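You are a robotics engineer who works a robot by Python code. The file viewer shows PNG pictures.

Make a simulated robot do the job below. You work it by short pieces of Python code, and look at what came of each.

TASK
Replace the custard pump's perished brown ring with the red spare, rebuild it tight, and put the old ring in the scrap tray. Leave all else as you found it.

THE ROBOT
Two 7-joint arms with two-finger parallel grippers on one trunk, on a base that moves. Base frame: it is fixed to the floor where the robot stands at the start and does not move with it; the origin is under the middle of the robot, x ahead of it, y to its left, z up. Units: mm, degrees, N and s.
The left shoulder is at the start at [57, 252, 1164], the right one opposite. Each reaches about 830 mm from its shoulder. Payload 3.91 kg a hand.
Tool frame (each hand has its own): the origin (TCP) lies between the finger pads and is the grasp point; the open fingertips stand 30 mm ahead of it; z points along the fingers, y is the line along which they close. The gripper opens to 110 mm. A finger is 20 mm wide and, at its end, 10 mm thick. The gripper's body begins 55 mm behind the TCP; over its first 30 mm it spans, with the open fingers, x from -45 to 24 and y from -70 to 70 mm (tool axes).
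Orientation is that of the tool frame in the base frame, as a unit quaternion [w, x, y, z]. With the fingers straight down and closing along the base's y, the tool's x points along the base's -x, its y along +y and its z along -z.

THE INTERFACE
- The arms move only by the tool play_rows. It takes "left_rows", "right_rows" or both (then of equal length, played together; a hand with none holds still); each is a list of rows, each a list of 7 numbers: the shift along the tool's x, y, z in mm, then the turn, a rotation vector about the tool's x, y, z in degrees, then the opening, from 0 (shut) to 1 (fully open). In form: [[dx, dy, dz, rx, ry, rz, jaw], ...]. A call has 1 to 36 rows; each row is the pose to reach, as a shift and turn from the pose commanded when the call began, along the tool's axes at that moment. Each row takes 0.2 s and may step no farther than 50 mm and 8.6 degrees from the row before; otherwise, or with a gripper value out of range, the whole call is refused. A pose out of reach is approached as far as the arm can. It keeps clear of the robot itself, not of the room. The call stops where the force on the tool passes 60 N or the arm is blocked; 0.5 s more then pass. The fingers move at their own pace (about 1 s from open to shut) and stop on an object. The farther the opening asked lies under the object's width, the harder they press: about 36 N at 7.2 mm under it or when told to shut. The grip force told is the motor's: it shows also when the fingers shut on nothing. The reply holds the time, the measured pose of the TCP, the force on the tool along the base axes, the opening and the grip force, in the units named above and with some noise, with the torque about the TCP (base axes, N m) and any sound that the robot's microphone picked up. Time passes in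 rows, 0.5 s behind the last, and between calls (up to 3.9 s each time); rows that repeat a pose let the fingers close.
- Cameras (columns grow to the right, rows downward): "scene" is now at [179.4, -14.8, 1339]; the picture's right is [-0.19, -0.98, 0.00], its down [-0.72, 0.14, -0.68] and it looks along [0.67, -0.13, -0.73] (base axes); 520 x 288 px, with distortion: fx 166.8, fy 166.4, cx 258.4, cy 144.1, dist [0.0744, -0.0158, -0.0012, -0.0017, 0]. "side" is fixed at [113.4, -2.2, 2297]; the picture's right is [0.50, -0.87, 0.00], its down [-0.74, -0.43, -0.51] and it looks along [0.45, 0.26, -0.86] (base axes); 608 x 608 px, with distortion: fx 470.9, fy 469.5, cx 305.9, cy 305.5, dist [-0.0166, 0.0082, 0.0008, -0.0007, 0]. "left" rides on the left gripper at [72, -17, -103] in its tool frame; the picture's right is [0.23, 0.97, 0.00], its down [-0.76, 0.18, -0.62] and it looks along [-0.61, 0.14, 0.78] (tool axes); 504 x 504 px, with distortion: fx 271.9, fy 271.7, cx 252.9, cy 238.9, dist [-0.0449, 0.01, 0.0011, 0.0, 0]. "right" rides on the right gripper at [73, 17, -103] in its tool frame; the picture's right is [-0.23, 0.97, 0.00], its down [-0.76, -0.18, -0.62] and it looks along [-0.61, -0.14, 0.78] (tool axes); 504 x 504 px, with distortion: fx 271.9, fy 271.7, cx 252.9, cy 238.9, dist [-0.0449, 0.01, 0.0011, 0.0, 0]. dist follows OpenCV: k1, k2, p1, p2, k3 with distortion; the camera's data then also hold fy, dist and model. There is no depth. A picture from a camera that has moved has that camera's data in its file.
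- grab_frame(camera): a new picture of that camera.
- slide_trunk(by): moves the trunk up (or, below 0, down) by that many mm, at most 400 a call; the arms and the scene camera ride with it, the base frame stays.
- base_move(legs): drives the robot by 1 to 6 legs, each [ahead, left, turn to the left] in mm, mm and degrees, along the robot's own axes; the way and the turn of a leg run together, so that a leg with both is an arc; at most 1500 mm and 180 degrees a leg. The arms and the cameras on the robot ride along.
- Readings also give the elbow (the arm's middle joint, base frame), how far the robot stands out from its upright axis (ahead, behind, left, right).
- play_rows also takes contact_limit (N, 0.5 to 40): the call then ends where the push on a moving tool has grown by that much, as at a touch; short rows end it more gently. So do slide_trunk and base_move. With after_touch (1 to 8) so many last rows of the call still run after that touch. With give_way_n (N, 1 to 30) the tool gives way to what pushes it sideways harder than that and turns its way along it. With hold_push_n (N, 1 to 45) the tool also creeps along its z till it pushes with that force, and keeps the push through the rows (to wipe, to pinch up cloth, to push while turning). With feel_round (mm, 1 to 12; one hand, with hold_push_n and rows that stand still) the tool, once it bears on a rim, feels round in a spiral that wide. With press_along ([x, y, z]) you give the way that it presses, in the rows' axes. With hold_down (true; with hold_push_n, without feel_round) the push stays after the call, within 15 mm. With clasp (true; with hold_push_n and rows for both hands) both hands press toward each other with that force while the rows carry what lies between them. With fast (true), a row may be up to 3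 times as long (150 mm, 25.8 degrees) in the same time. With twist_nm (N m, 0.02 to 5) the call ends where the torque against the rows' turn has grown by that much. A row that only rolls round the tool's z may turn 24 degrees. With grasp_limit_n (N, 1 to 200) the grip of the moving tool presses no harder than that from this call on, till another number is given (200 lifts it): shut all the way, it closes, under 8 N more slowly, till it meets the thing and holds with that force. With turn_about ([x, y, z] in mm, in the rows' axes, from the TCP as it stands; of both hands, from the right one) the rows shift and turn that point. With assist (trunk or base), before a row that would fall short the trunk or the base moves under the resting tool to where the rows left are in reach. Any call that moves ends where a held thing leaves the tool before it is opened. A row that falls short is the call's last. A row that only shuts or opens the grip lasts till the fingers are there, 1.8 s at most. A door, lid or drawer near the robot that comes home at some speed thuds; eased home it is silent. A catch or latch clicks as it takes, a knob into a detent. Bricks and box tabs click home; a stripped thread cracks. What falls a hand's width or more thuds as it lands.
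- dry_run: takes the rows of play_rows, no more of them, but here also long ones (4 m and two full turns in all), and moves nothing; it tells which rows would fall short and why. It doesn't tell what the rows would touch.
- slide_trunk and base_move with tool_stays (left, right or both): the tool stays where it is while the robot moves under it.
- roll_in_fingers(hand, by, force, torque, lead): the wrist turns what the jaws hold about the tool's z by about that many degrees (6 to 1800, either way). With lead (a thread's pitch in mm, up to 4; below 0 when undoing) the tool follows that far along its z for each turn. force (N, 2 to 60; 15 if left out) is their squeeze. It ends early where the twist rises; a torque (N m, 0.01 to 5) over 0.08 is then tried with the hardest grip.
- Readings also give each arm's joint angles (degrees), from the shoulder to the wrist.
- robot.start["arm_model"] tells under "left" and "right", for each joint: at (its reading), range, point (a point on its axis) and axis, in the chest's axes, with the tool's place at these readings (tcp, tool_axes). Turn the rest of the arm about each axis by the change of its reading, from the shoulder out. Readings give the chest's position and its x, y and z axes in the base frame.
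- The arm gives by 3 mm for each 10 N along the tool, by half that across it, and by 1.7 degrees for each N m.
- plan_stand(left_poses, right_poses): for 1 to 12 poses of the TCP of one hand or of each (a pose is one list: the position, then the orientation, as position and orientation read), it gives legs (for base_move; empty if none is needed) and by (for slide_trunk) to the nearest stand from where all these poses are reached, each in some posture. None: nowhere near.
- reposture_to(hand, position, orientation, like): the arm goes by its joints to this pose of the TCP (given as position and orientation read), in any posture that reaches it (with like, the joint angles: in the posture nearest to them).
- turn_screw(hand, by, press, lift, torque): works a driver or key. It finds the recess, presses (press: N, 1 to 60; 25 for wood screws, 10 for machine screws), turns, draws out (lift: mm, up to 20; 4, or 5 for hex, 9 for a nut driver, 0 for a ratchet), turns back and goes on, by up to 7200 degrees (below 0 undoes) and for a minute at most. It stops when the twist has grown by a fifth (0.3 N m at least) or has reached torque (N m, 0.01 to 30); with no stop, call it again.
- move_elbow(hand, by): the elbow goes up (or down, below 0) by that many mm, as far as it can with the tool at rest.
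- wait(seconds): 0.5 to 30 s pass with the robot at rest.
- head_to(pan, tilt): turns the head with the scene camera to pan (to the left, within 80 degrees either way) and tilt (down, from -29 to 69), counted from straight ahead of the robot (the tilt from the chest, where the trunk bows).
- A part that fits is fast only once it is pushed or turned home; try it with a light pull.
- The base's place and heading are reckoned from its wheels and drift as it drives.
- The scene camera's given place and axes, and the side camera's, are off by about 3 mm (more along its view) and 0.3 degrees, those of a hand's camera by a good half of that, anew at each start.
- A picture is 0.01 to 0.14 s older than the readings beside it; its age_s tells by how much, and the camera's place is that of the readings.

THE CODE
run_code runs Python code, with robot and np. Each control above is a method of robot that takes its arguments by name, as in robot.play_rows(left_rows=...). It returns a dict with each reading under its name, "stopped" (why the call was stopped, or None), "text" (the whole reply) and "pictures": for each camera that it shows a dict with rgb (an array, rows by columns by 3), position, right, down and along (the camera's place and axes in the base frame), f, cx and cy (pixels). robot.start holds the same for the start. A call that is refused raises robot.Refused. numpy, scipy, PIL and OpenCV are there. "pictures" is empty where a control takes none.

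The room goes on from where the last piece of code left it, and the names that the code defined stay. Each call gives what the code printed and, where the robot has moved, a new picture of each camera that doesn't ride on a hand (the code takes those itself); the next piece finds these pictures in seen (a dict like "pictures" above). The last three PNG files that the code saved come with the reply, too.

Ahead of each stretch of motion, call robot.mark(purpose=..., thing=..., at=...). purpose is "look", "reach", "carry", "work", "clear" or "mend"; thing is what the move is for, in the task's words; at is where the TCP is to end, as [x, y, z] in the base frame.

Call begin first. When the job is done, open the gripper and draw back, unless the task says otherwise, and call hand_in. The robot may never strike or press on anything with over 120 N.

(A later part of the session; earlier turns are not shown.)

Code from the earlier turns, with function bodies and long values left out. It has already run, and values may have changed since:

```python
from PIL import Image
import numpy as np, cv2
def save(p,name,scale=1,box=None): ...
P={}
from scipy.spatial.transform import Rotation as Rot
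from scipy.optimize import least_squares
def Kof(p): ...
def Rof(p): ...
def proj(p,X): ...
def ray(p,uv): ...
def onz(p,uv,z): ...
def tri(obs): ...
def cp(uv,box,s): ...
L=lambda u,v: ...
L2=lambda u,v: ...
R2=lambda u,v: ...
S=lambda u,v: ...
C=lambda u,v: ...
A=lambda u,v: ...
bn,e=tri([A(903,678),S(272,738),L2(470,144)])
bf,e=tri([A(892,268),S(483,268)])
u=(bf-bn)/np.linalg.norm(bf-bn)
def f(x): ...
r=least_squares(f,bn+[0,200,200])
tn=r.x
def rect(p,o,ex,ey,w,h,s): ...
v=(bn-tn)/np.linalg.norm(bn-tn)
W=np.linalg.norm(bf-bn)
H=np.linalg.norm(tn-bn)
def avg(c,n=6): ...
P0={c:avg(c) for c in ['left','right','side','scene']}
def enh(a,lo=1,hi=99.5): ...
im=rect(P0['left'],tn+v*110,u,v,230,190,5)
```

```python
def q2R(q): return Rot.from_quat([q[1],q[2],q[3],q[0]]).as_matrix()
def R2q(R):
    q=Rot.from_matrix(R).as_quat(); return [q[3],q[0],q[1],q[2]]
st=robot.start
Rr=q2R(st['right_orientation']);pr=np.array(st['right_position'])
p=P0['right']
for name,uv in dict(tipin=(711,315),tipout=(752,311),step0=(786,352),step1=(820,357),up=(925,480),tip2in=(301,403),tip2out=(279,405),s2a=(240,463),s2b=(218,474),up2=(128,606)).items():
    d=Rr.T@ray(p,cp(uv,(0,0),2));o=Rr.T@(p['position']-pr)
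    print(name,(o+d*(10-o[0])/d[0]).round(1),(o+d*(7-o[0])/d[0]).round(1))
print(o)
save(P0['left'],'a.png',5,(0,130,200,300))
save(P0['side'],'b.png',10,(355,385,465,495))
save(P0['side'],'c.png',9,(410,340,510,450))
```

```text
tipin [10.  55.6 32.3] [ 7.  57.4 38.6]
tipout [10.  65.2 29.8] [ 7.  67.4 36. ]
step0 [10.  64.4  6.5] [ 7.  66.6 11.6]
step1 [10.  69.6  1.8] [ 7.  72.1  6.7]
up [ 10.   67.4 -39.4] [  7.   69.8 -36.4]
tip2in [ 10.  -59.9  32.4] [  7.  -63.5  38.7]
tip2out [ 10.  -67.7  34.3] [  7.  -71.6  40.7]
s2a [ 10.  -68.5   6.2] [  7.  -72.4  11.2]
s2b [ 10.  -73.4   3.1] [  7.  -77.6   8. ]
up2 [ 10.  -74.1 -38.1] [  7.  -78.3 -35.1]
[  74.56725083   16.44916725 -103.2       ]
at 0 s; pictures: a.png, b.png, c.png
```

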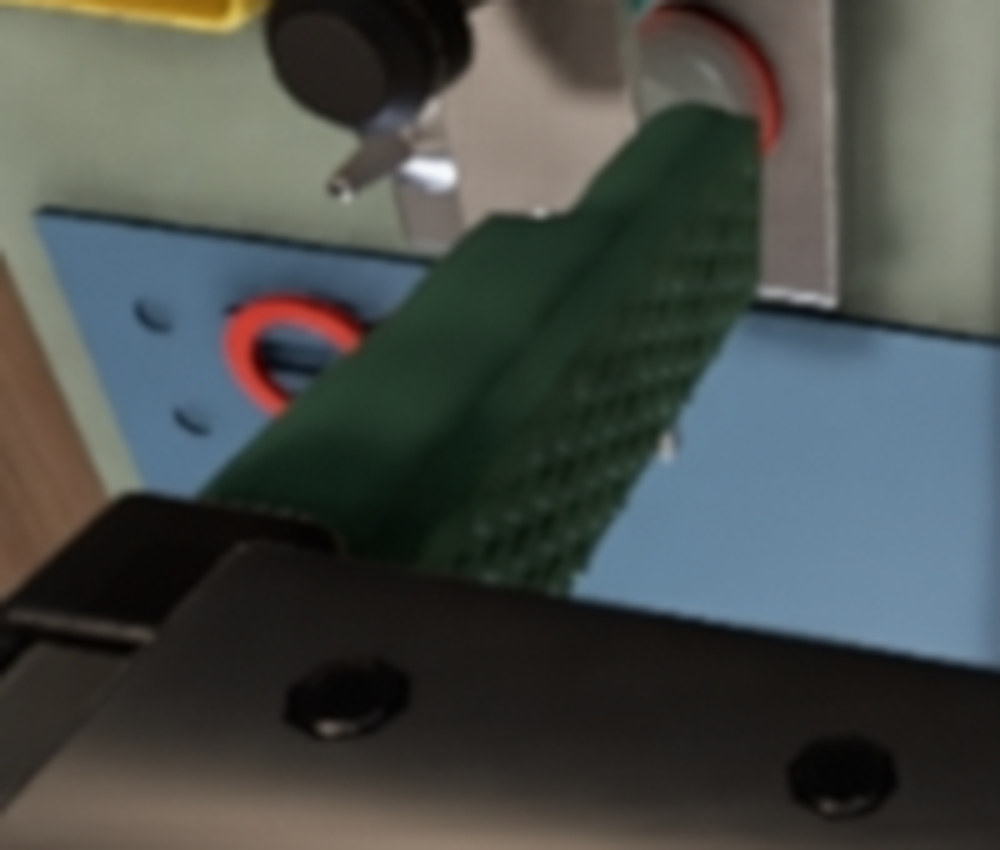

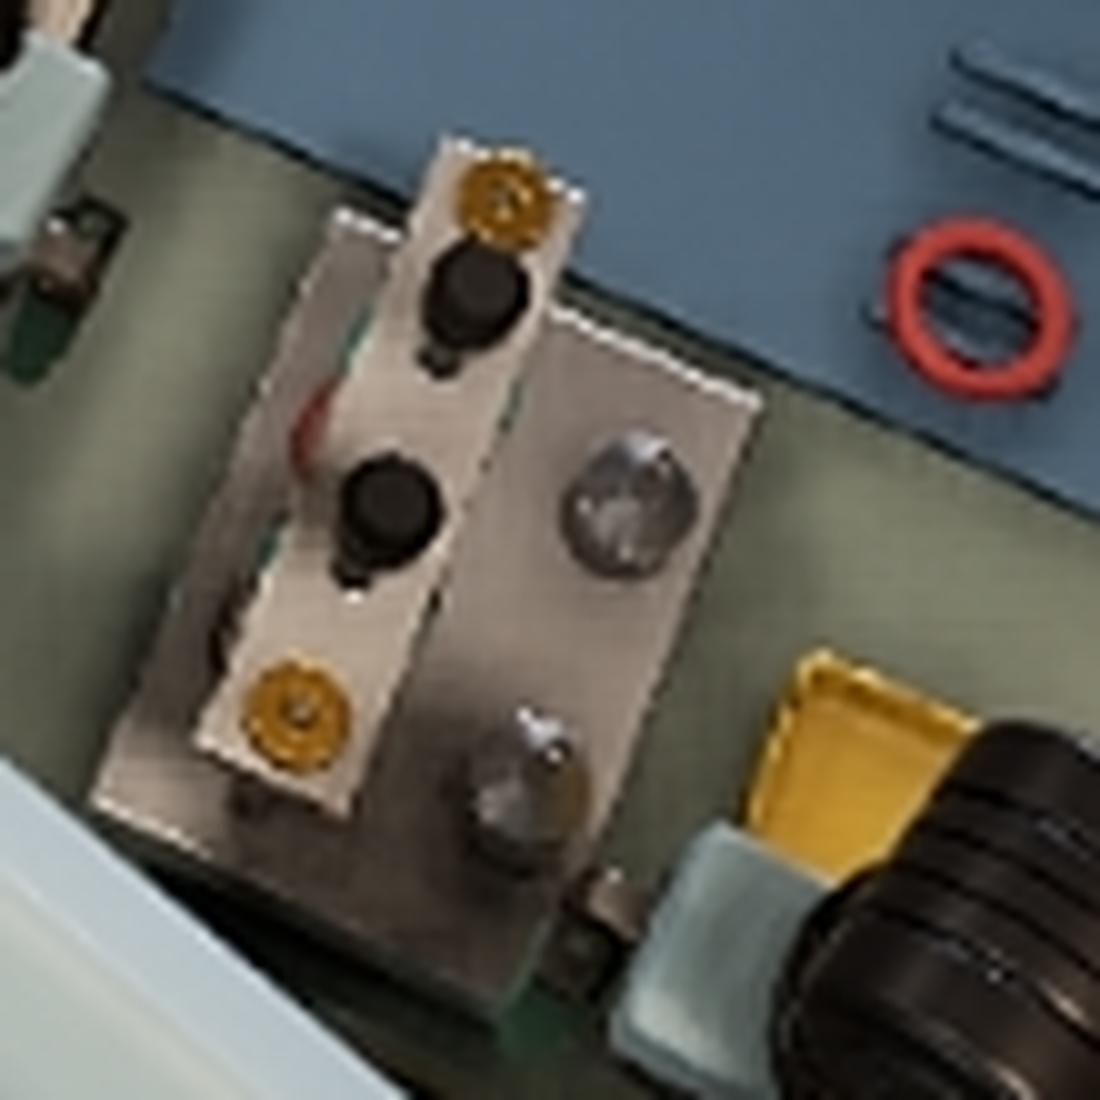

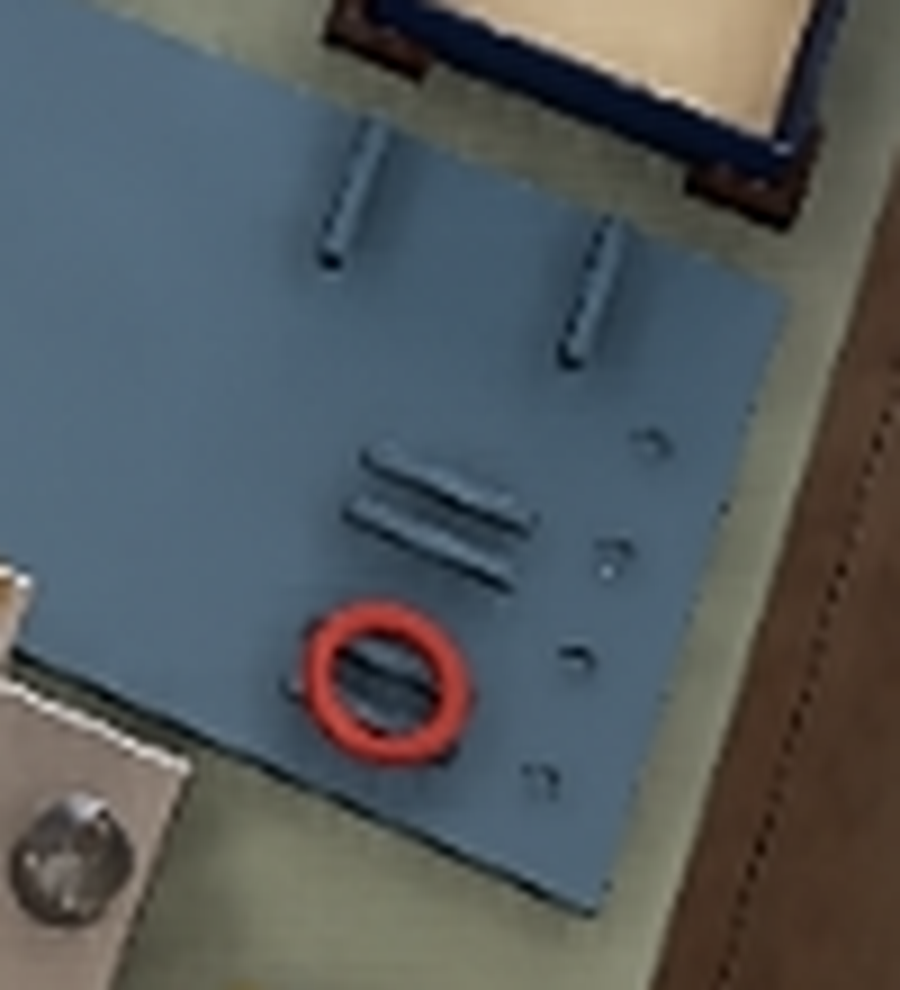

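```python
Sc=lambda u,v:cp((u,v),(410,340),9)
for n,uv,z in [('ribA1',(330,255),870),('ribA2',(378,118),870),('ribB1',(571,355),870),('ribB2',(618,218),870),('r1a',(366,448),870),('r1b',(532,518),870),('r2a',(348,502),870),('r2b',(515,574),870),('ring',(386,682),877),('d1',(651,442),862),('d2',(612,557),862),('d3',(576,660),862),('d4',(541,780),862)]:
    print(n,onz(P0['side'],Sc(*uv),z).round(1))
Rb=lambda u,v:cp((u,v),(190,90),6)
for uv in [(85,470),(435,360),(548,770),(240,850)]: print('tray',onz(P0['right'],Rb(*uv),880).round(1))
print('cart corner',onz(P0['right'],cp((362,305),(0,0),2),858).round(1))
def Rdown(yaw): return Rot.from_euler('z',yaw,degrees=True).as_matrix()@np.diag([-1.,1,-1])
def pose(p,yaw): return list(map(float,p))+R2q(Rdown(yaw))
base=[pose([473,-35,1020],3),pose([473,-35,1020],48),pose([473,-35,1020],-42),pose([641,-26,1020],3),pose([557,-30,1130],3),pose([520,-33,912],3),pose([722,-171,895],93),pose([540,-200,900],3)]
for extra in [[pose([790,-165,895],93)],[pose([790,-165,895],93),pose([780,0,895],3)],[pose([905,-160,895],93),pose([780,0,895],3)]]:
    print(robot.plan_stand(right_poses=base+extra))
```

```text
ribA1 [875.8 -95.5 870. ]
ribA2 [936.5 -90.9 870. ]
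ribB1 [ 882.2 -185.2  870. ]
ribB2 [ 942.1 -182.   870. ]
r1a [ 812.1 -133.7  870. ]
r1b [ 816.6 -194.1  870. ]
r2a [ 789.9 -135.5  870. ]
r2b [ 794. -196.  870.]
ring [ 731.9 -169.7  877. ]
d1 [ 868.9 -222.5  862. ]
d2 [ 820.8 -224.7  862. ]
d3 [ 778.7 -226.3  862. ]
d4 [ 732.2 -230.2  862. ]
tray [ 478.6 -267.5  880. ]
tray [ 470.8 -172.6  880. ]
tray [ 599.3 -165.6  880. ]
tray [ 607.2 -262.6  880. ]
cart corner [ 453.3 -300.7  858. ]
{'stopped': None, 'text': 'legs: [[150.0, 0.0, 0.0], [0.0, 0.0, 15.0]]\nby: 0.0', 'legs': [[150.0, 0.0, 0.0], [0.0, 0.0, 15.0]], 'by': 0.0, 'pictures': {}}
{'stopped': None, 'text': 'legs: [[75.0, 75.0, 0.0], [0.0, 0.0, 30.0]]\nby: -100.0', 'legs': [[75.0, 75.0, 0.0], [0.0, 0.0, 30.0]], 'by': -100.0, 'pictures': {}}
{'stopped': None, 'text': 'legs: [[75.0, -225.0, 0.0], [0.0, 0.0, 90.0]]\nby: -200.0', 'legs': [[75.0, -225.0, 0.0], [0.0, 0.0, 90.0]], 'by': -200.0, 'pictures': {}}
at 0 s; pictures: scene, side
```

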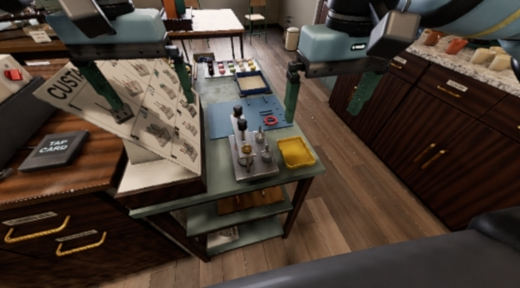

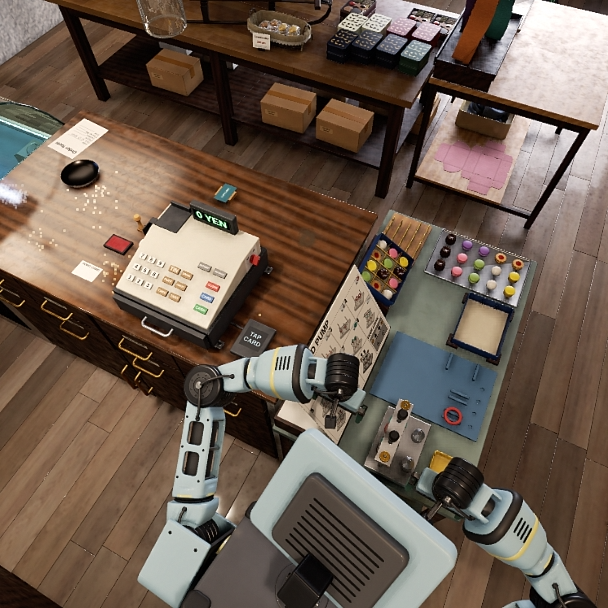

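```python
for c in ['right','left']:
    for uv in [(0,0),(125,0),(250,0),(375,0),(503,0)]:
        print(c,uv,onz(P0[c],uv,0).round(0),onz(P0[c],uv,250).round(0))
for uv in [(330,105),(390,165),(450,232)]: print('cab',onz(P0['scene'],uv,0).round(0))
print('counter',tri([(P0['side'],(275,397)),A(445,712)]), [onz(P0['side'],uv,930).round(0) for uv in [(0,268),(150,337),(275,395)]])
print('cart legs',onz(P0['scene'],(283,237),0).round(0),onz(P0['scene'],(205,260),0).round(0))
AM=robot.start['arm_model']
def fk(h,q):
    m=AM[h];R=np.eye(3);t=np.zeros(3);pts=[]
    for i in range(7):
        a=np.array(m['axis'][i],float);a/=np.linalg.norm(a);p=np.array(m['point'][i],float)
        pts.append(R@p+t)
        Ri=Rot.from_rotvec(a*np.radians(q[i]-m['at'][i])).as_matrix()
        t=R@(p-Ri@p)+t;R=R@Ri
    return R@np.array(m['tcp'])+t,R@np.array(m['tool_axes']).T,pts
Cax=np.array(st['chest axes']).T;Cp=np.array(st['chest position'])
p_,R_,pts=fk('right',st['right_joint angles']);print(Cax@p_+Cp,(Cax@R_).round(2),[ (Cax@x+Cp).round(0) for x in pts])
print(np.linalg.norm(pts[3]-pts[1]),np.linalg.norm(pts[5]-pts[3]),np.linalg.norm(p_-pts[5]))
def rel(p0,R0,p,R,jaw):
    return list(R0.T@(np.array(p,float)-p0))+list(Rot.from_matrix(R0.T@R).as_rotvec(degrees=True))+[jaw]
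for p,y in [([641,-26,1020],3),([722,-171,895],93),([790,-165,895],93),([905,-140,895],93)]:
    print(robot.dry_run(right_rows=[rel(pr,Rr,p,Rdown(y),1)])['text'])
```

```text
right (0, 0) [   21. -1030.     0.] [  80. -858.  250.]
right (125, 0) [ 133. -585.    0.] [ 170. -500.  250.]
right (250, 0) [ 241. -145.    0.] [ 257. -146.  250.]
right (375, 0) [339. 297.   0.] [336. 209. 250.]
right (503, 0) [437. 755.   0.] [415. 578. 250.]
left (0, 0) [ 525. -820.    0.] [ 502. -640.  250.]
left (125, 0) [ 428. -369.    0.] [ 424. -276.  250.]
left (250, 0) [329.  75.   0.] [344.  81. 250.]
left (375, 0) [221. 517.   0.] [257. 437. 250.]
left (503, 0) [105. 973.   0.] [164. 805. 250.]
cab [ 1931. -1345.     0.]
cab [  897. -1422.     0.]
cab [  316. -1411.     0.]
counter (array([490.9, 327.3, 932.1]), array([-1.6,  0.6,  0.6, -1. ])) [array([ 417., 1430.,  930.]), array([467., 785., 930.]), array([501., 328., 930.])]
cart legs [ 476. -250.    0.] [448. 287.   0.]
[ 398.66432541 -168.28777823 1178.38708989] [[-1. -0.  0.]
 [-0.  1.  0.]
 [-0.  0. -1.]] [array([  58., -182., 1165.]), array([  58., -252., 1165.]), array([ 132., -316., 1186.]), array([ 319., -442., 1250.]), array([ 362., -361., 1295.]), array([ 398., -168., 1368.]), array([ 398., -168., 1313.])]
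334.1479596682833 308.63198034104346 189.93106644253857
every row is in reach
right hand would fall short: row 1 (row 1: joint 7 at its end (1 is at the shoulder); short by 213.0 mm and 46.0 degrees; the last pose is in reach with the trunk moved by -200.0 mm; with assist the robot looks for a place from which the rows are in reach)
right hand would fall short: row 1 (row 1: joint 7 at its end (1 is at the shoulder); short by 258.0 mm and 49.0 degrees; no clear posture reaches the last pose from here; it does with the base 200.0 mm ahead and 0.0 to the left; with assist the robot looks for a place from which the rows are in reach)
right hand would fall short: row 1 (row 1: joint 7 at its end (1 is at the shoulder); short by 340.0 mm and 54.0 degrees; no clear posture reaches the last pose from here; it does with the base 300.0 mm ahead and 0.0 to the left; with assist the robot looks for a place from which the rows are in reach)
at 0 s; pictures: scene, side
```

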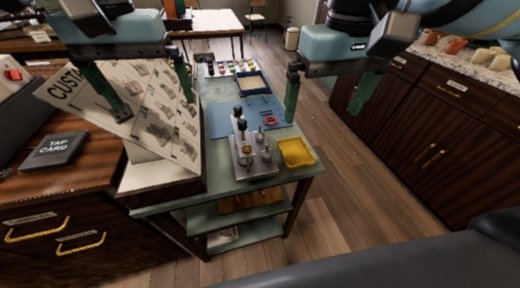

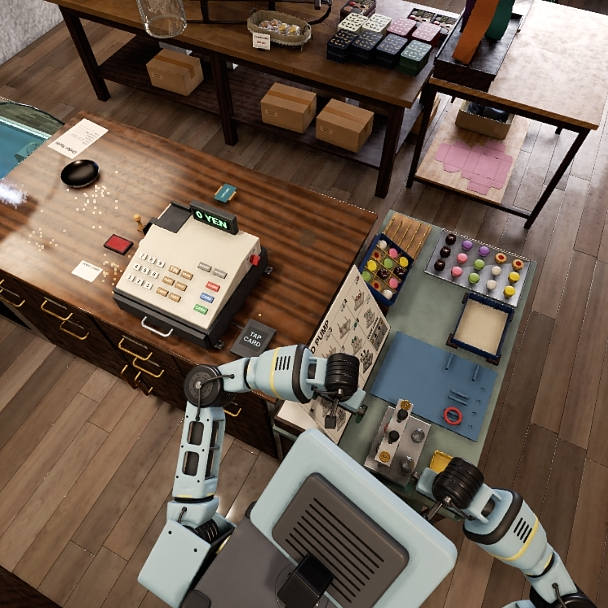

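```python
def ik(h,p,R,q0,Cp_,Cax_,w=0.02):
    lo,hi=np.array(AM[h]['range']).T
    pc=Cax_.T@(np.array(p,float)-Cp_);Rc=Cax_.T@R
    def f(q):
        a,b,_=fk(h,q)
        return np.concatenate([a-pc,Rot.from_matrix(Rc.T@b).as_rotvec(degrees=True)*3,w*(q-q0)*np.array([1,1,1,1,1,1,.1])])
    r=least_squares(f,np.clip(q0,lo+1,hi-1),bounds=(lo,hi),max_nfev=60)
    return r.x,np.linalg.norm(r.fun[:6])
poses={'nutN':([473,-35,1018],3),'nutF':([641,-26,1018],3),'high':([520,-34,1170],3),'ring':([520,-34,912],3),'spare':([728,-170,900],93),'brest':([910,-138,905],93),'park':([800,-30,895],3),'tray':([540,-215,910],93)}
q0=np.array(st['right_joint angles'])
for bx,by,bh in [(450,-640,93),(480,-640,100),(500,-640,105),(420,-640,85),(250,-560,70)]:
    Rb_=Rot.from_euler('z',bh,degrees=True).as_matrix()
    C2=Rb_@Cp+[bx,by,0];A2=Rb_@Cax
    sh=A2@np.array([20,-252,0])+C2
    print('stand',bx,by,bh,'shoulder',sh.round(0))
    for n,(p,y) in poses.items():
        qq=q0.copy();qq[6]=-100-(y-bh)
        q,e=ik('right',p,Rdown(y),qq,C2,A2)
        print('  ',n,round(np.linalg.norm(np.array(p)+[0,0,190]-sh)),q.round(0),round(e,1))
for uv in [(607,607),(607,450),(450,607),(0,607)]: print(onz(P0['side'],uv,0).round(0))
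```

```text
stand 450 -640 93 shoulder [ 699. -569. 1165.]
   nutN 581 [118.   9. -88.  61. -88.  94. -38.] 0.0
   nutF 548 [117.  32. -87.  74. -89.  95. -48.] 0.0
   high 597 [131.  11. -84.  54. -81. 107. -45.] 0.0
   ring 568 [108.  17. -91.  67. -94.  85. -40.] 0.0
   spare 407 [ 103.   60.  -90.  112.  -98.   83. -128.] 0.0
   brest 485 [ 105.   73.  -90.   93.  -93.   81. -160.] 0.0
   park 554 [105.  48. -89.  72. -94.  82. -66.] 0.0
   tray 393 [ 105.   34.  -91.  115. -100.   88.  -98.] 0.0
stand 480 -640 100 shoulder [ 718. -539. 1165.]
   nutN 563 [117.  17. -88.  69. -88.  94. -31.] 0.0
   nutF 521 [116.  41. -86.  82. -89.  96. -41.] 0.0
   high 577 [131.  19. -83.  63. -81. 108. -37.] 0.0
   ring 547 [108.  24. -91.  74. -95.  85. -33.] 0.0
   spare 377 [ 103.   67.  -91.  119.  -99.   82. -121.] 0.0
   brest 450 [ 106.   83.  -93.  102.  -93.   79. -154.] 0.0
   park 522 [104.  58. -89.  82. -94.  82. -59.] 0.0
   tray 376 [ 104.   38.  -91.  119. -100.   88.  -91.] 0.0
stand 500 -640 105 shoulder [ 728. -519. 1165.]
   nutN 549 [117.  22. -87.  73. -89.  95. -27.] 0.0
   nutF 503 [116.  47. -85.  88. -89.  96. -37.] 0.0
   high 563 [130.  25. -82.  69. -81. 109. -32.] 0.0
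   ring 532 [107.  30. -90.  79. -95.  85. -28.] 0.0
   spare 357 [ 103.   73.  -92.  123. -100.   82. -117.] 0.0
   brest 428 [ 107.   91.  -95.  107.  -94.   78. -151.] 0.0
   park 501 [104.  65. -90.  88. -94.  81. -54.] 0.0
   tray 364 [ 104.   41.  -91.  122. -100.   88.  -87.] 0.0
stand 420 -640 85 shoulder [ 676. -605. 1165.]
   nutN 606 [118.  -1. -89.  50. -87.  93. -47.] 0.0
   nutF 581 [117.  21. -88.  61. -89.  94. -57.] 0.0
   high 623 [132.  -0. -86.  39. -82. 106. -56.] 0.0
   ring 595 [109.   6. -92.  55. -93.  85. -49.] 0.0
   spare 444 [ 104.   51.  -90.  103.  -98.   84. -135.] 0.0
   brest 527 [ 105.   60.  -89.   81.  -93.   83. -167.] 0.0
   park 593 [106.  34. -90.  56. -93.  83. -76.] 0.0
   tray 418 [ 105.   28.  -91.  110.  -99.   88. -106.] 0.0
stand 250 -560 70 shoulder [ 506. -592. 1165.]
   nutN 560 [118.  10. -88.  70. -88.  94. -53.] 0.0
   nutF 583 [117.  22. -88.  60. -89.  94. -75.] 0.0
   high 591 [131.  10. -83.  57. -81. 107. -63.] 0.0
   ring 562 [108.  14. -92.  69. -94.  85. -58.] 0.0
   spare 482 [ 105.   52.  -89.   94.  -96.   84. -161.] 0.0
   brest 611 [ 120.   50. -115.   70.  -90.   68. -172.] 50.8
   park 639 [ 107.   19.  -92.   23.  -89.   82. -108.] 0.1
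   tray 384 [ 104.   41.  -90.  117. -100.   88. -126.] 0.0
[  663. -1122.     0.]
[1323. -986.    0.]
[ 342. -557.    0.]
[-581. 1053.    0.]
at 0 s; pictures: none, as the robot has not moved
```

```python
robot.mark(purpose="look",thing="floor beside the cart",at=[398,-168,1177])
r=robot.head_to(pan=-75,tilt=45)
p=robot.grab_frame(camera='scene')['pictures']['scene']
im=np.asarray(p['rgb']).astype('uint8').copy();im=cv2.resize(im,None,fx=2.5,fy=2.5,interpolation=cv2.INTER_CUBIC)
for c in [(150,-540),(490,-645)]:
    a=np.linspace(0,2*np.pi,60);X=np.stack([c[0]+300*np.cos(a),c[1]+300*np.sin(a),0*a],1)
    for uv in proj(p,X): cv2.circle(im,tuple(int(x*2.5) for x in uv),2,(0,255,0),-1)
Image.fromarray(im).save('a.png')
```

```text
at 2 s; pictures: scene, side, a.png
```

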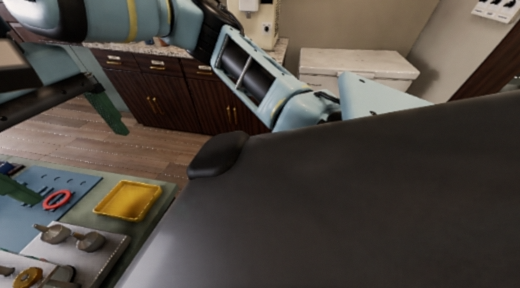

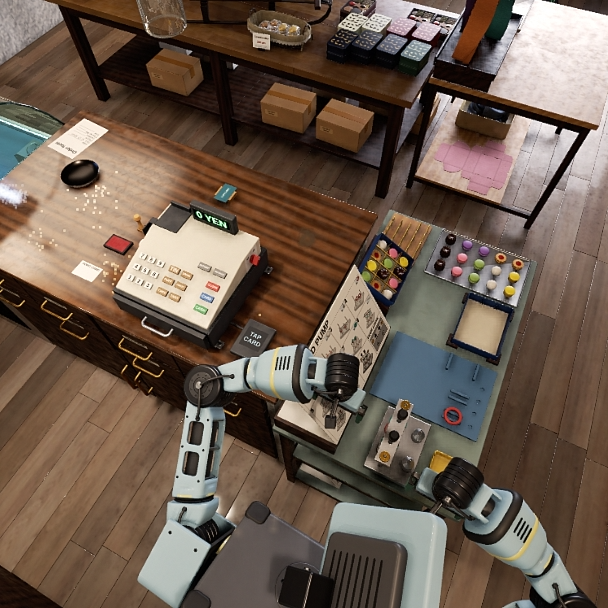

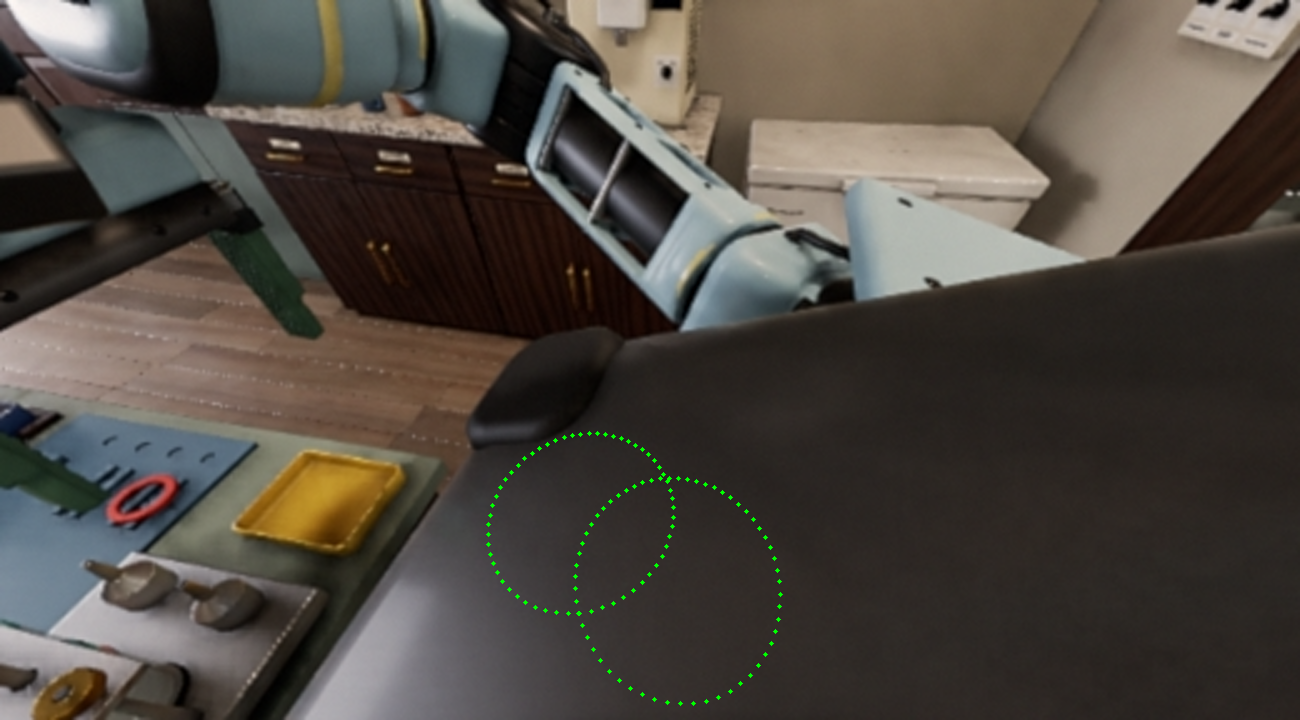

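```python
def brief(r,h='right'):
    print('t',r.get('time_s'),'stop:',r['stopped'],'| p',r[h+'_position'],'F',r[h+'_contact_force'],'T',r[h+'_torque'],'w',r[h+'_grip_width'],'g',r[h+'_grasp_force'],'q',r[h+'_joint angles'])
    for l in r['text'].split('\n'):
        k=l.split(':')[0]
        if not(k.startswith(('left_','right_','time_s','trunk travel','robot x','stands out','chest','head pan'))): print('   >',l)
robot.mark(purpose="reach",thing="custard pump",at=[586,-224,1177])
r=robot.base_move(legs=[[-204,-900,100]])
print(r['text'])
r=robot.head_to(pan=-18,tilt=48)
P1={c:avg(c,4) for c in ['left','right','side','scene']}
save(P1['right'],'r.png',2);save(P1['left'],'l.png',2);save(P1['scene'],'c.png',2.5)
```

```text
time_s: 10.0
left_position: [270.4, -182.6, 1181.2]
left_orientation: [-0.001, 0.755, -0.656, 0.0]
left_contact_force: [-0.8, 0.4, 0.1]
left_torque: [0.01, 0.0, -0.01]
left_grip_width: 110.1
left_grasp_force: 0.0
left_joint angles: [135.2, 28.2, -82.9, 91.6, -70.3, 105.9, -112.6]
left_elbow: [33.3, -354.8, 1278.3]
right_position: [569.9, -223.7, 1177.6]
right_orientation: [0.0, 0.754, -0.656, 0.0]
right_contact_force: [-1.0, -0.2, -0.5]
right_torque: [0.01, 0.02, 0.02]
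right_grip_width: 109.9
right_grasp_force: 0.0
right_joint angles: [130.1, 39.6, -71.8, 112.6, -66.4, 110.4, -100.7]
right_elbow: [851.3, -264.1, 1249.1]
trunk travel left (down, up): [-425.0, 89.0]
robot x, y, heading: [457.7, -641.3, 97.8]
stands out: [529.0, 280.0, 452.0, 514.0]
chest position: [454.9, -603.2, 1171.7]
chest axes: [[-0.1278, 0.9041, -0.4078], [-0.9902, -0.1399, 0.0002], [-0.0569, 0.4038, 0.9131]]
head pan, tilt: [-75.1, 45.0]
cut short: leg 1
at 12 s; pictures: scene, side, r.png, l.png, c.png
```

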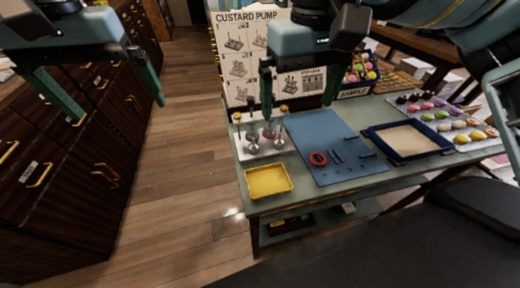

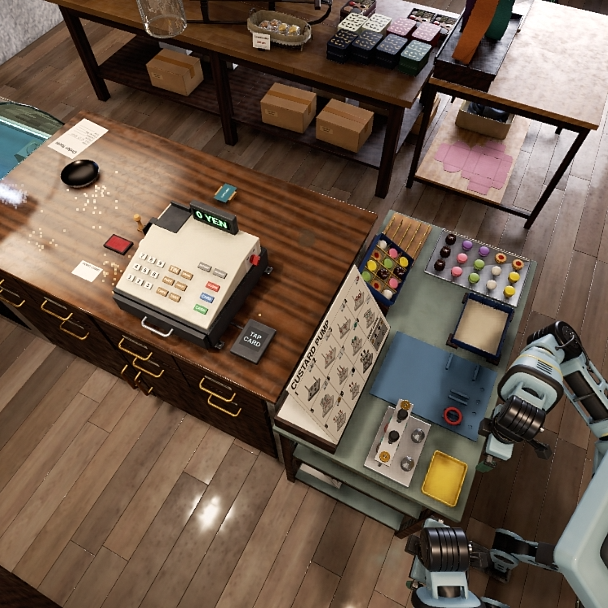

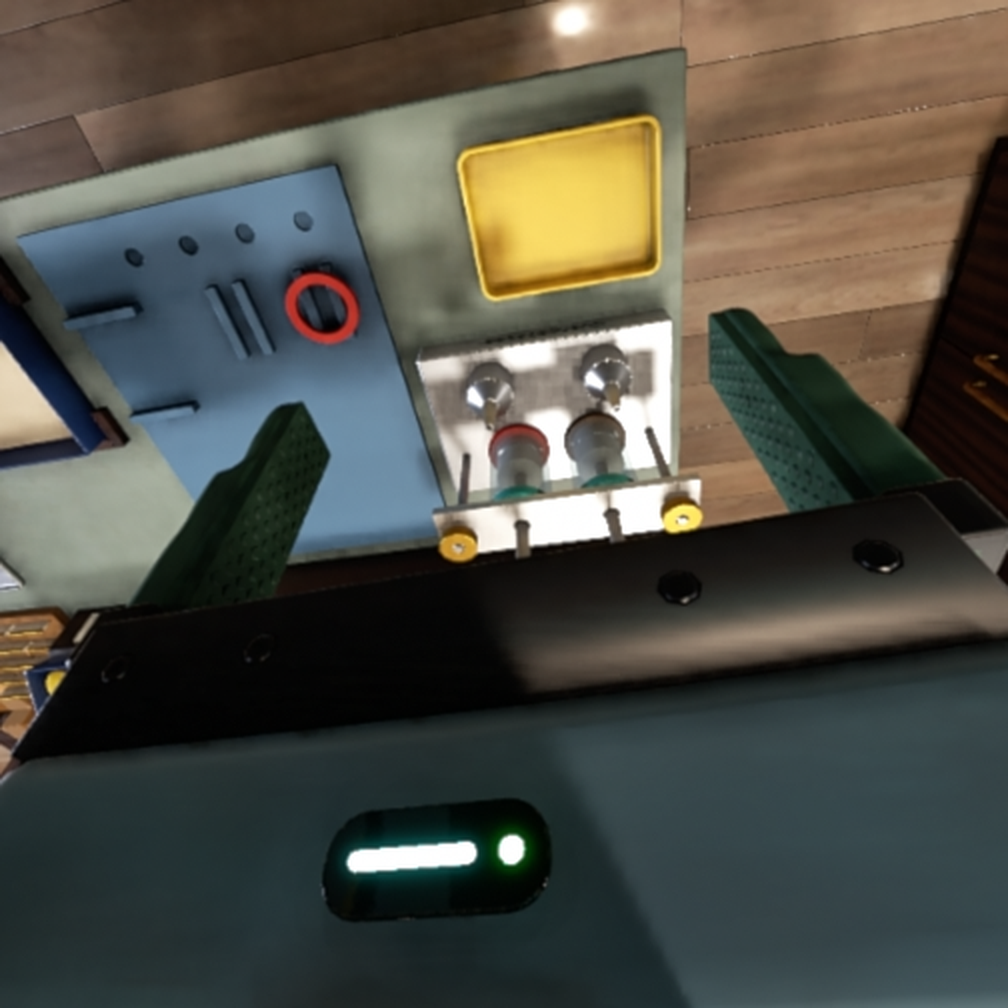

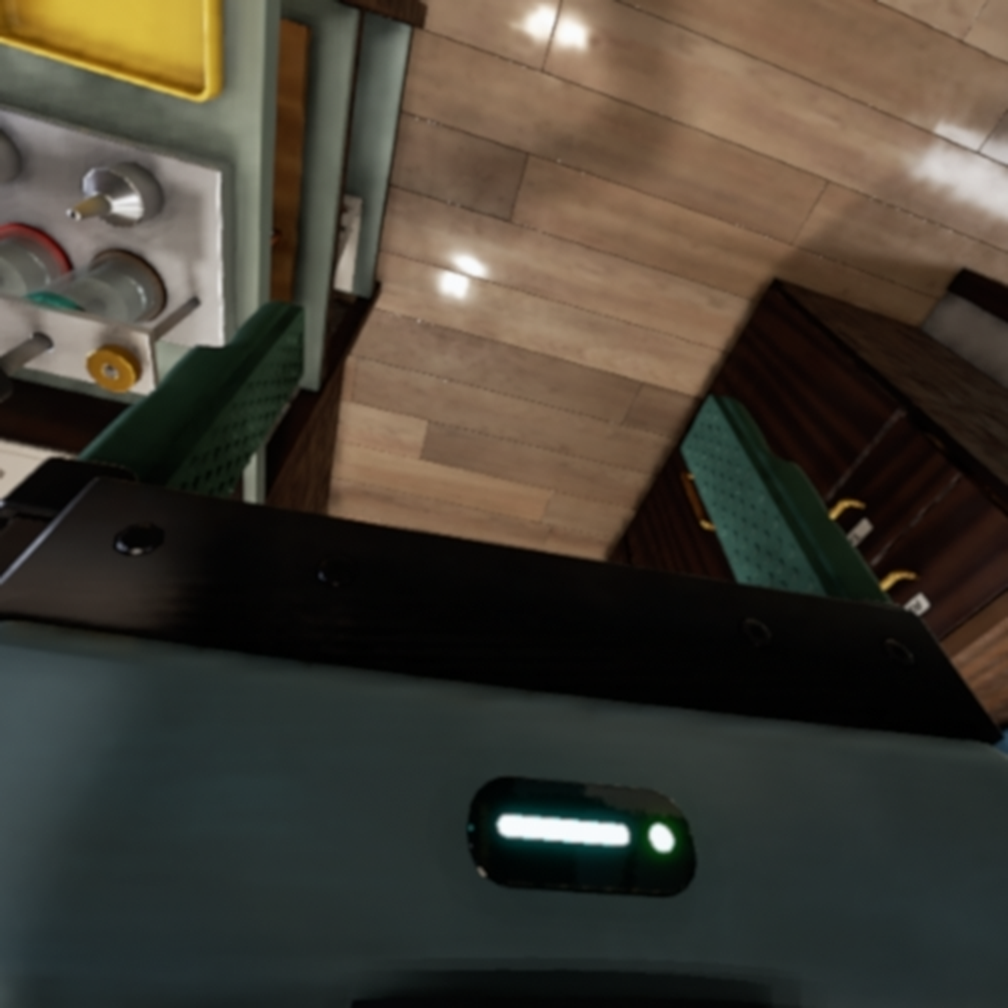

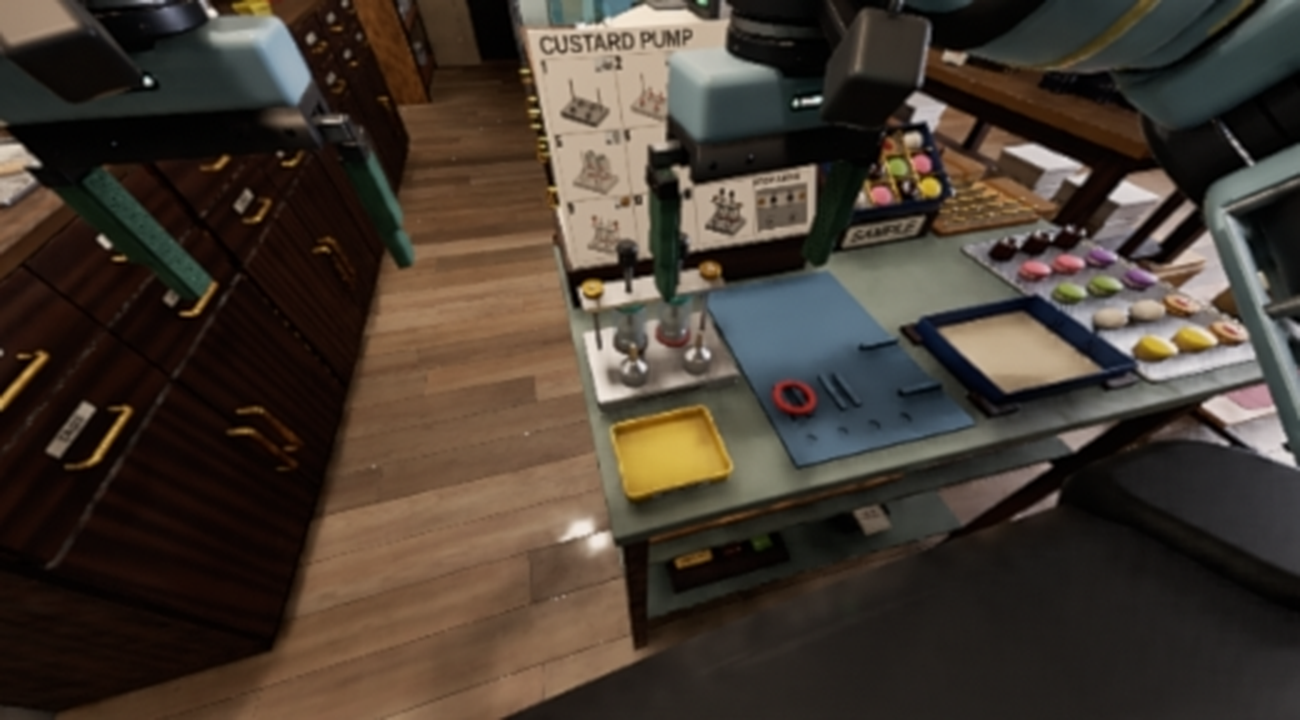

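```python
a=P0['side']['rgb'].astype(float);b=P1['side']['rgb'].astype(float)
for n,box in dict(mat=(400,335,480,400),pump=(375,425,425,480),sweets=(430,230,520,300),till=(130,210,260,330)).items():
    x0,y0,x1,y1=box
    print(n,cv2.phaseCorrelate(a[y0:y1,x0:x1].mean(2),b[y0:y1,x0:x1].mean(2),cv2.createHanningWindow((x1-x0,y1-y0),cv2.CV_64F)))
print('cab corner',onz(P1['scene'],(275/2.5,645/2.5),0).round(0),onz(P1['left'],(776/2,282/2),0).round(0),'cart leg',onz(P1['scene'],(641/2.5,645/2.5),0).round(0))
save(P1['right'],'a.png',8,(200,150,360,290));save(P1['left'],'b.png',8,(0,45,130,215));save(P1['right'],'c.png',7,(0,75,200,225))
```

```text
mat ((-0.061874554800610326, -0.04129054954635336), 0.8008324379430048)
pump ((0.180011697119987, -0.037646199959077364), 0.9054608050058571)
sweets ((0.0072735250329074574, 0.013611002919965642), 0.9864313501834744)
till ((0.4845036702354122, -0.019509433999886028), 1.0004022815535099)
cab corner [-438.  -82.    0.] [-456.  -84.    0.] cart leg [ 482. -266.    0.]
at 12 s; pictures: a.png, b.png, c.png
```

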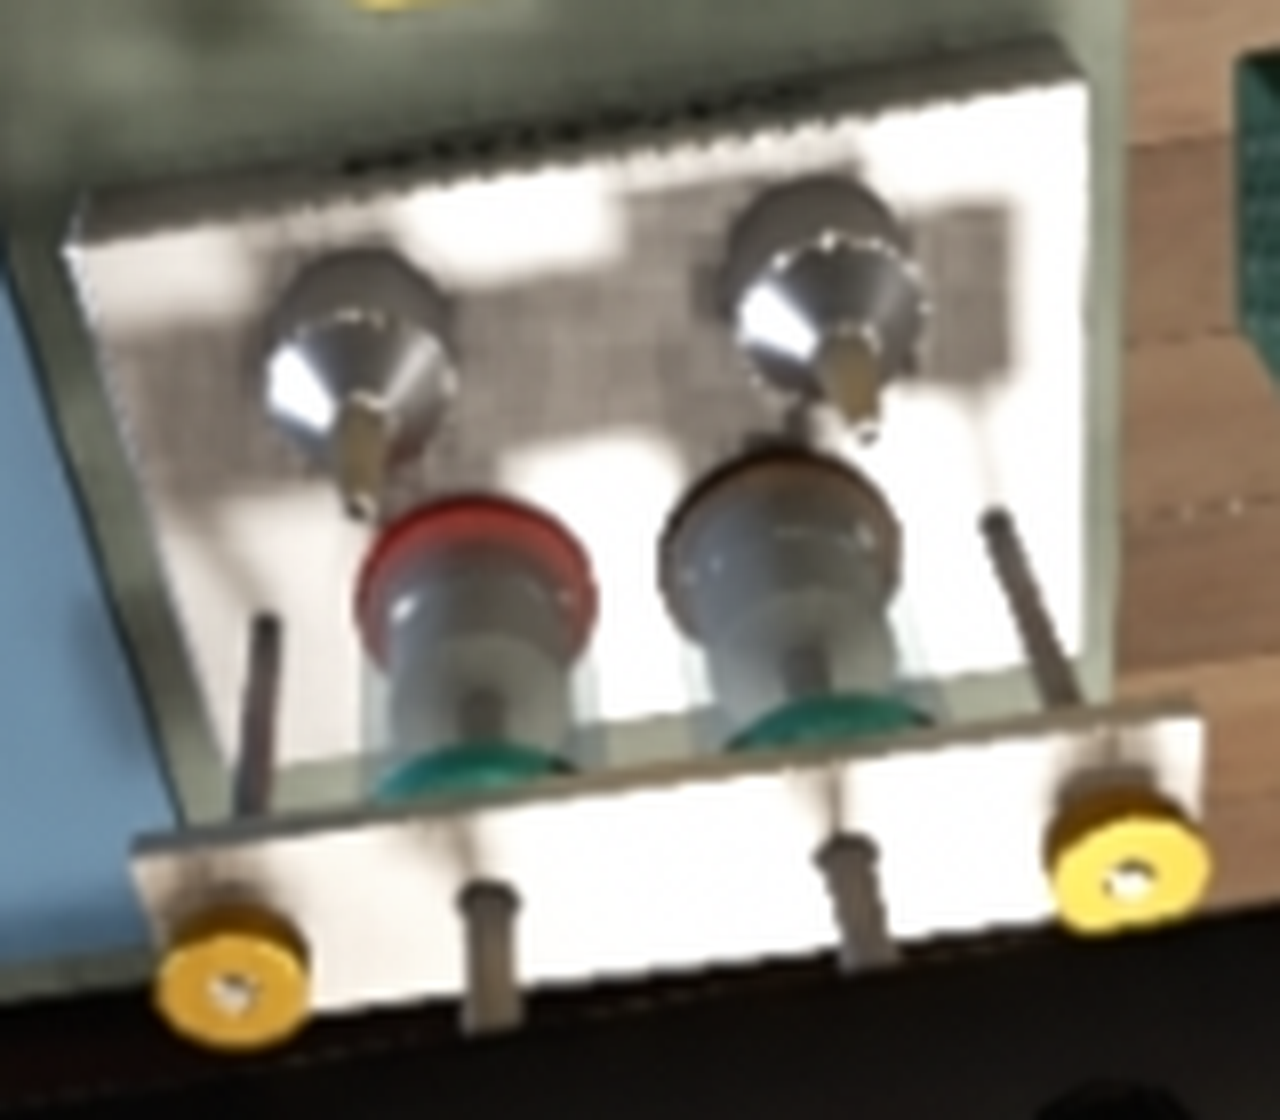

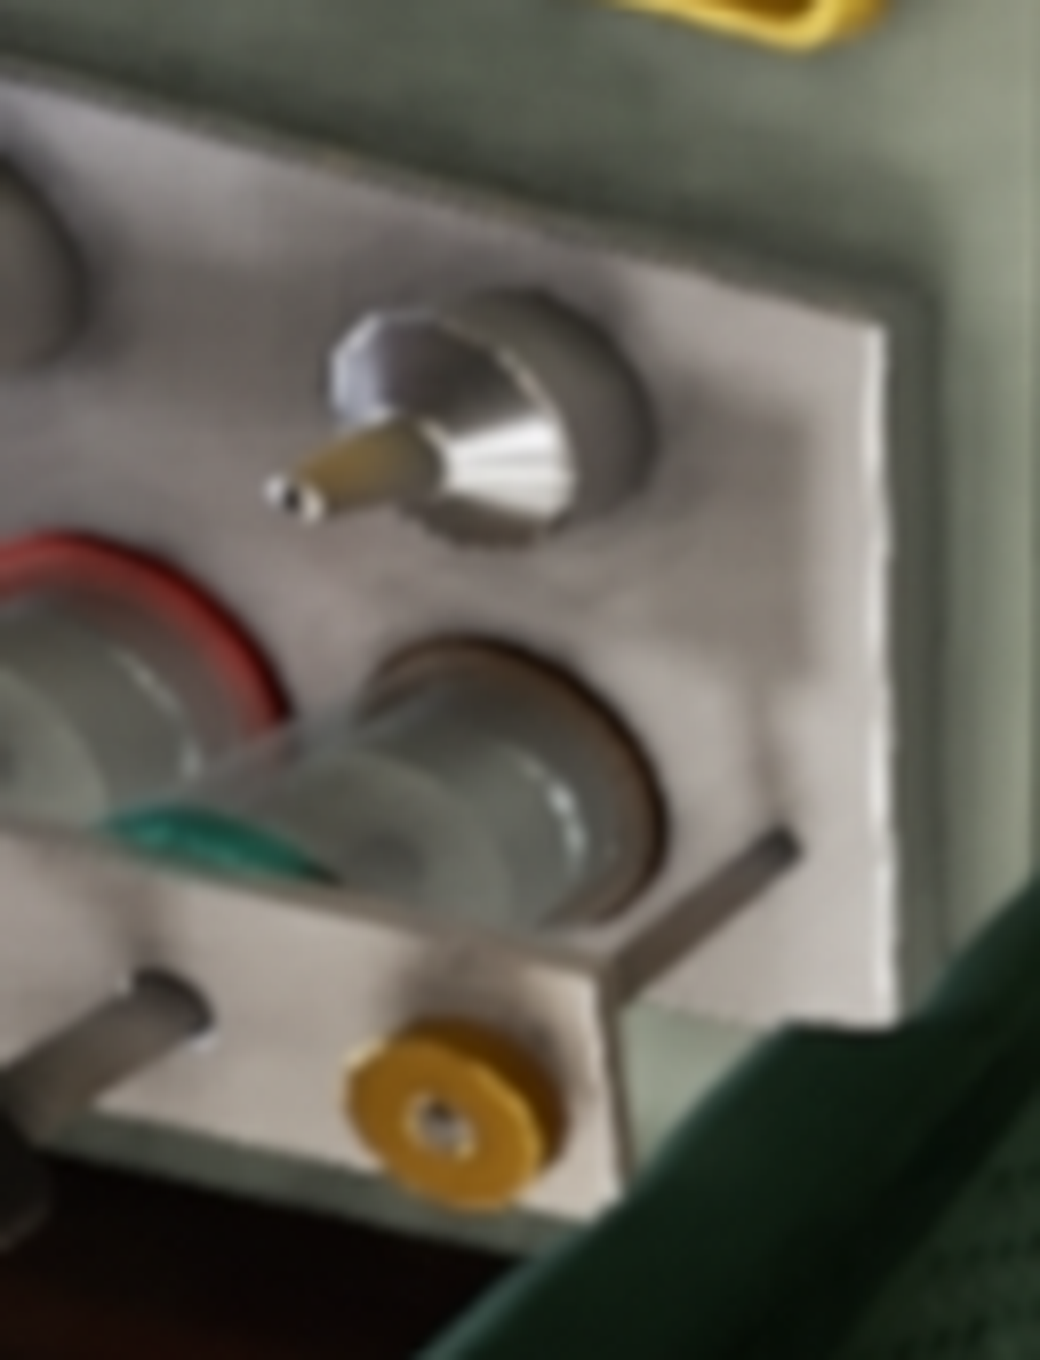

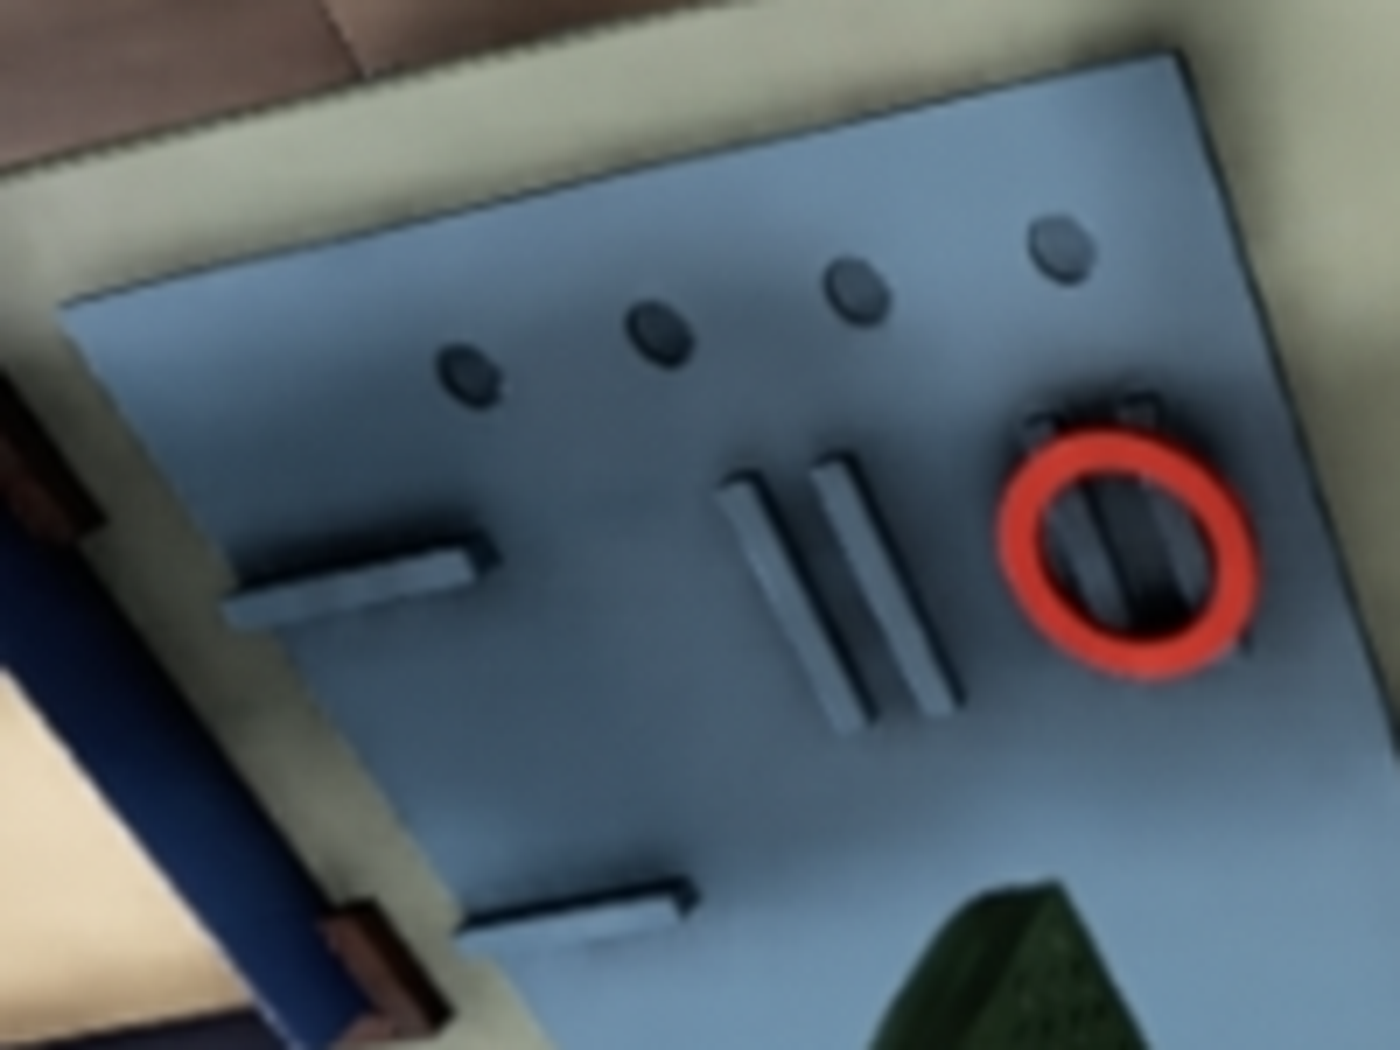

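```python
Ra=lambda u,v:(P1['right'],cp((u,v),(200,150),8))
Lb=lambda u,v:(P1['left'],cp((u,v),(0,45),8))
Rc=lambda u,v:(P1['right'],cp((u,v),(0,75),7))
print('nutN top',tri([Ra(1131,876),Lb(440,1120)]))
print('plate corner NR',tri([Ra(1203,718),Lb(598,975)]))
print('base NR',tri([Ra(1088,82),Lb(884,326)]))
print('noz N',tri([Ra(866,430),Lb(293,497)]))
print('rod N at plate',tri([Ra(847,862),Lb(165,1005)]))
print('stud N foot',tri([Ra(995,522),Lb(782,845)]))
for n,o,z in [('nutN',Ra(1131,876),1001),('nutF',Ra(233,988),1001),('rodN',Ra(847,862),984),('rodF',Ra(490,903),984),('plate1',Ra(1203,718),984),('plate2',Ra(133,858),984),('b1',Ra(1088,82),883),('b2',Ra(66,252),883),('studN',Ra(995,522),883),('studF',Ra(265,625),883),
  ('ring',Rc(1128,557),876),('r1a',Rc(828,470),871),('r1b',Rc(940,712),871),('r2a',Rc(733,487),871),('r2b',Rc(850,730),871),('bA1',Rc(472,565),871),('bA2',Rc(228,612),871),('bB1',Rc(680,905),871),('bB2',Rc(462,945),871),('mat',Rc(1172,56),861),('mat2',Rc(62,312),861)]:
    print(n,onz(o[0],o[1],z).round(1))
save(P1['scene'],'a.png',10,(220,85,340,190))
Image.fromarray(enh(rect(avg('side',8),tn,u,v,W+10,H,3),2,99.9)).save('b.png')
```

```text
nutN top (array([ 463.9,  -29.4, 1000. ]), array([ 0. , -0.6, -0.2,  0.4]))
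plate corner NR (array([449.5, -50.9, 983.3]), array([ 0.1, -0.8, -0.3,  0.6]))
base NR (array([ 453. , -125.9,  883.2]), array([ 0. , -0.1, -0. ,  0.1]))
noz N (array([505.5, -95.3, 953.6]), array([ 0., -0., -0.,  0.]))
rod N at plate (array([511.5, -24. , 985.5]), array([ 0.1, -0.7, -0.2,  0.5]))
stud N foot (array([464.5, -27.9, 885.7]), array([ 0. , -0.2, -0.1,  0.2]))
nutN [ 464.2  -29.2 1001. ]
nutF [ 625.3  -15.8 1001. ]
rodN [511.2 -21.3 984. ]
rodF [577.7 -16.8 984. ]
plate1 [449.7 -50.  984. ]
plate2 [642.4 -34.  984. ]
b1 [ 452.9 -125.7  883. ]
b2 [ 654.1 -107.5  883. ]
studN [463.8 -25.6 883. ]
studF [626.8 -12.  883. ]
ring [ 719.4 -155.9  876. ]
r1a [ 781.  -179.9  871. ]
r1b [ 776.6 -122.   871. ]
r2a [ 803.5 -178.5  871. ]
r2b [ 799.8 -119.6  871. ]
bA1 [ 870.5 -167.8  871. ]
bA2 [ 933.6 -163.3  871. ]
bB1 [862.  -77.3 871. ]
bB2 [924.8 -71.4 871. ]
mat [ 687.1 -249.3  861. ]
mat2 [ 939.6 -227.9  861. ]
at 12 s; pictures: a.png, b.png
```

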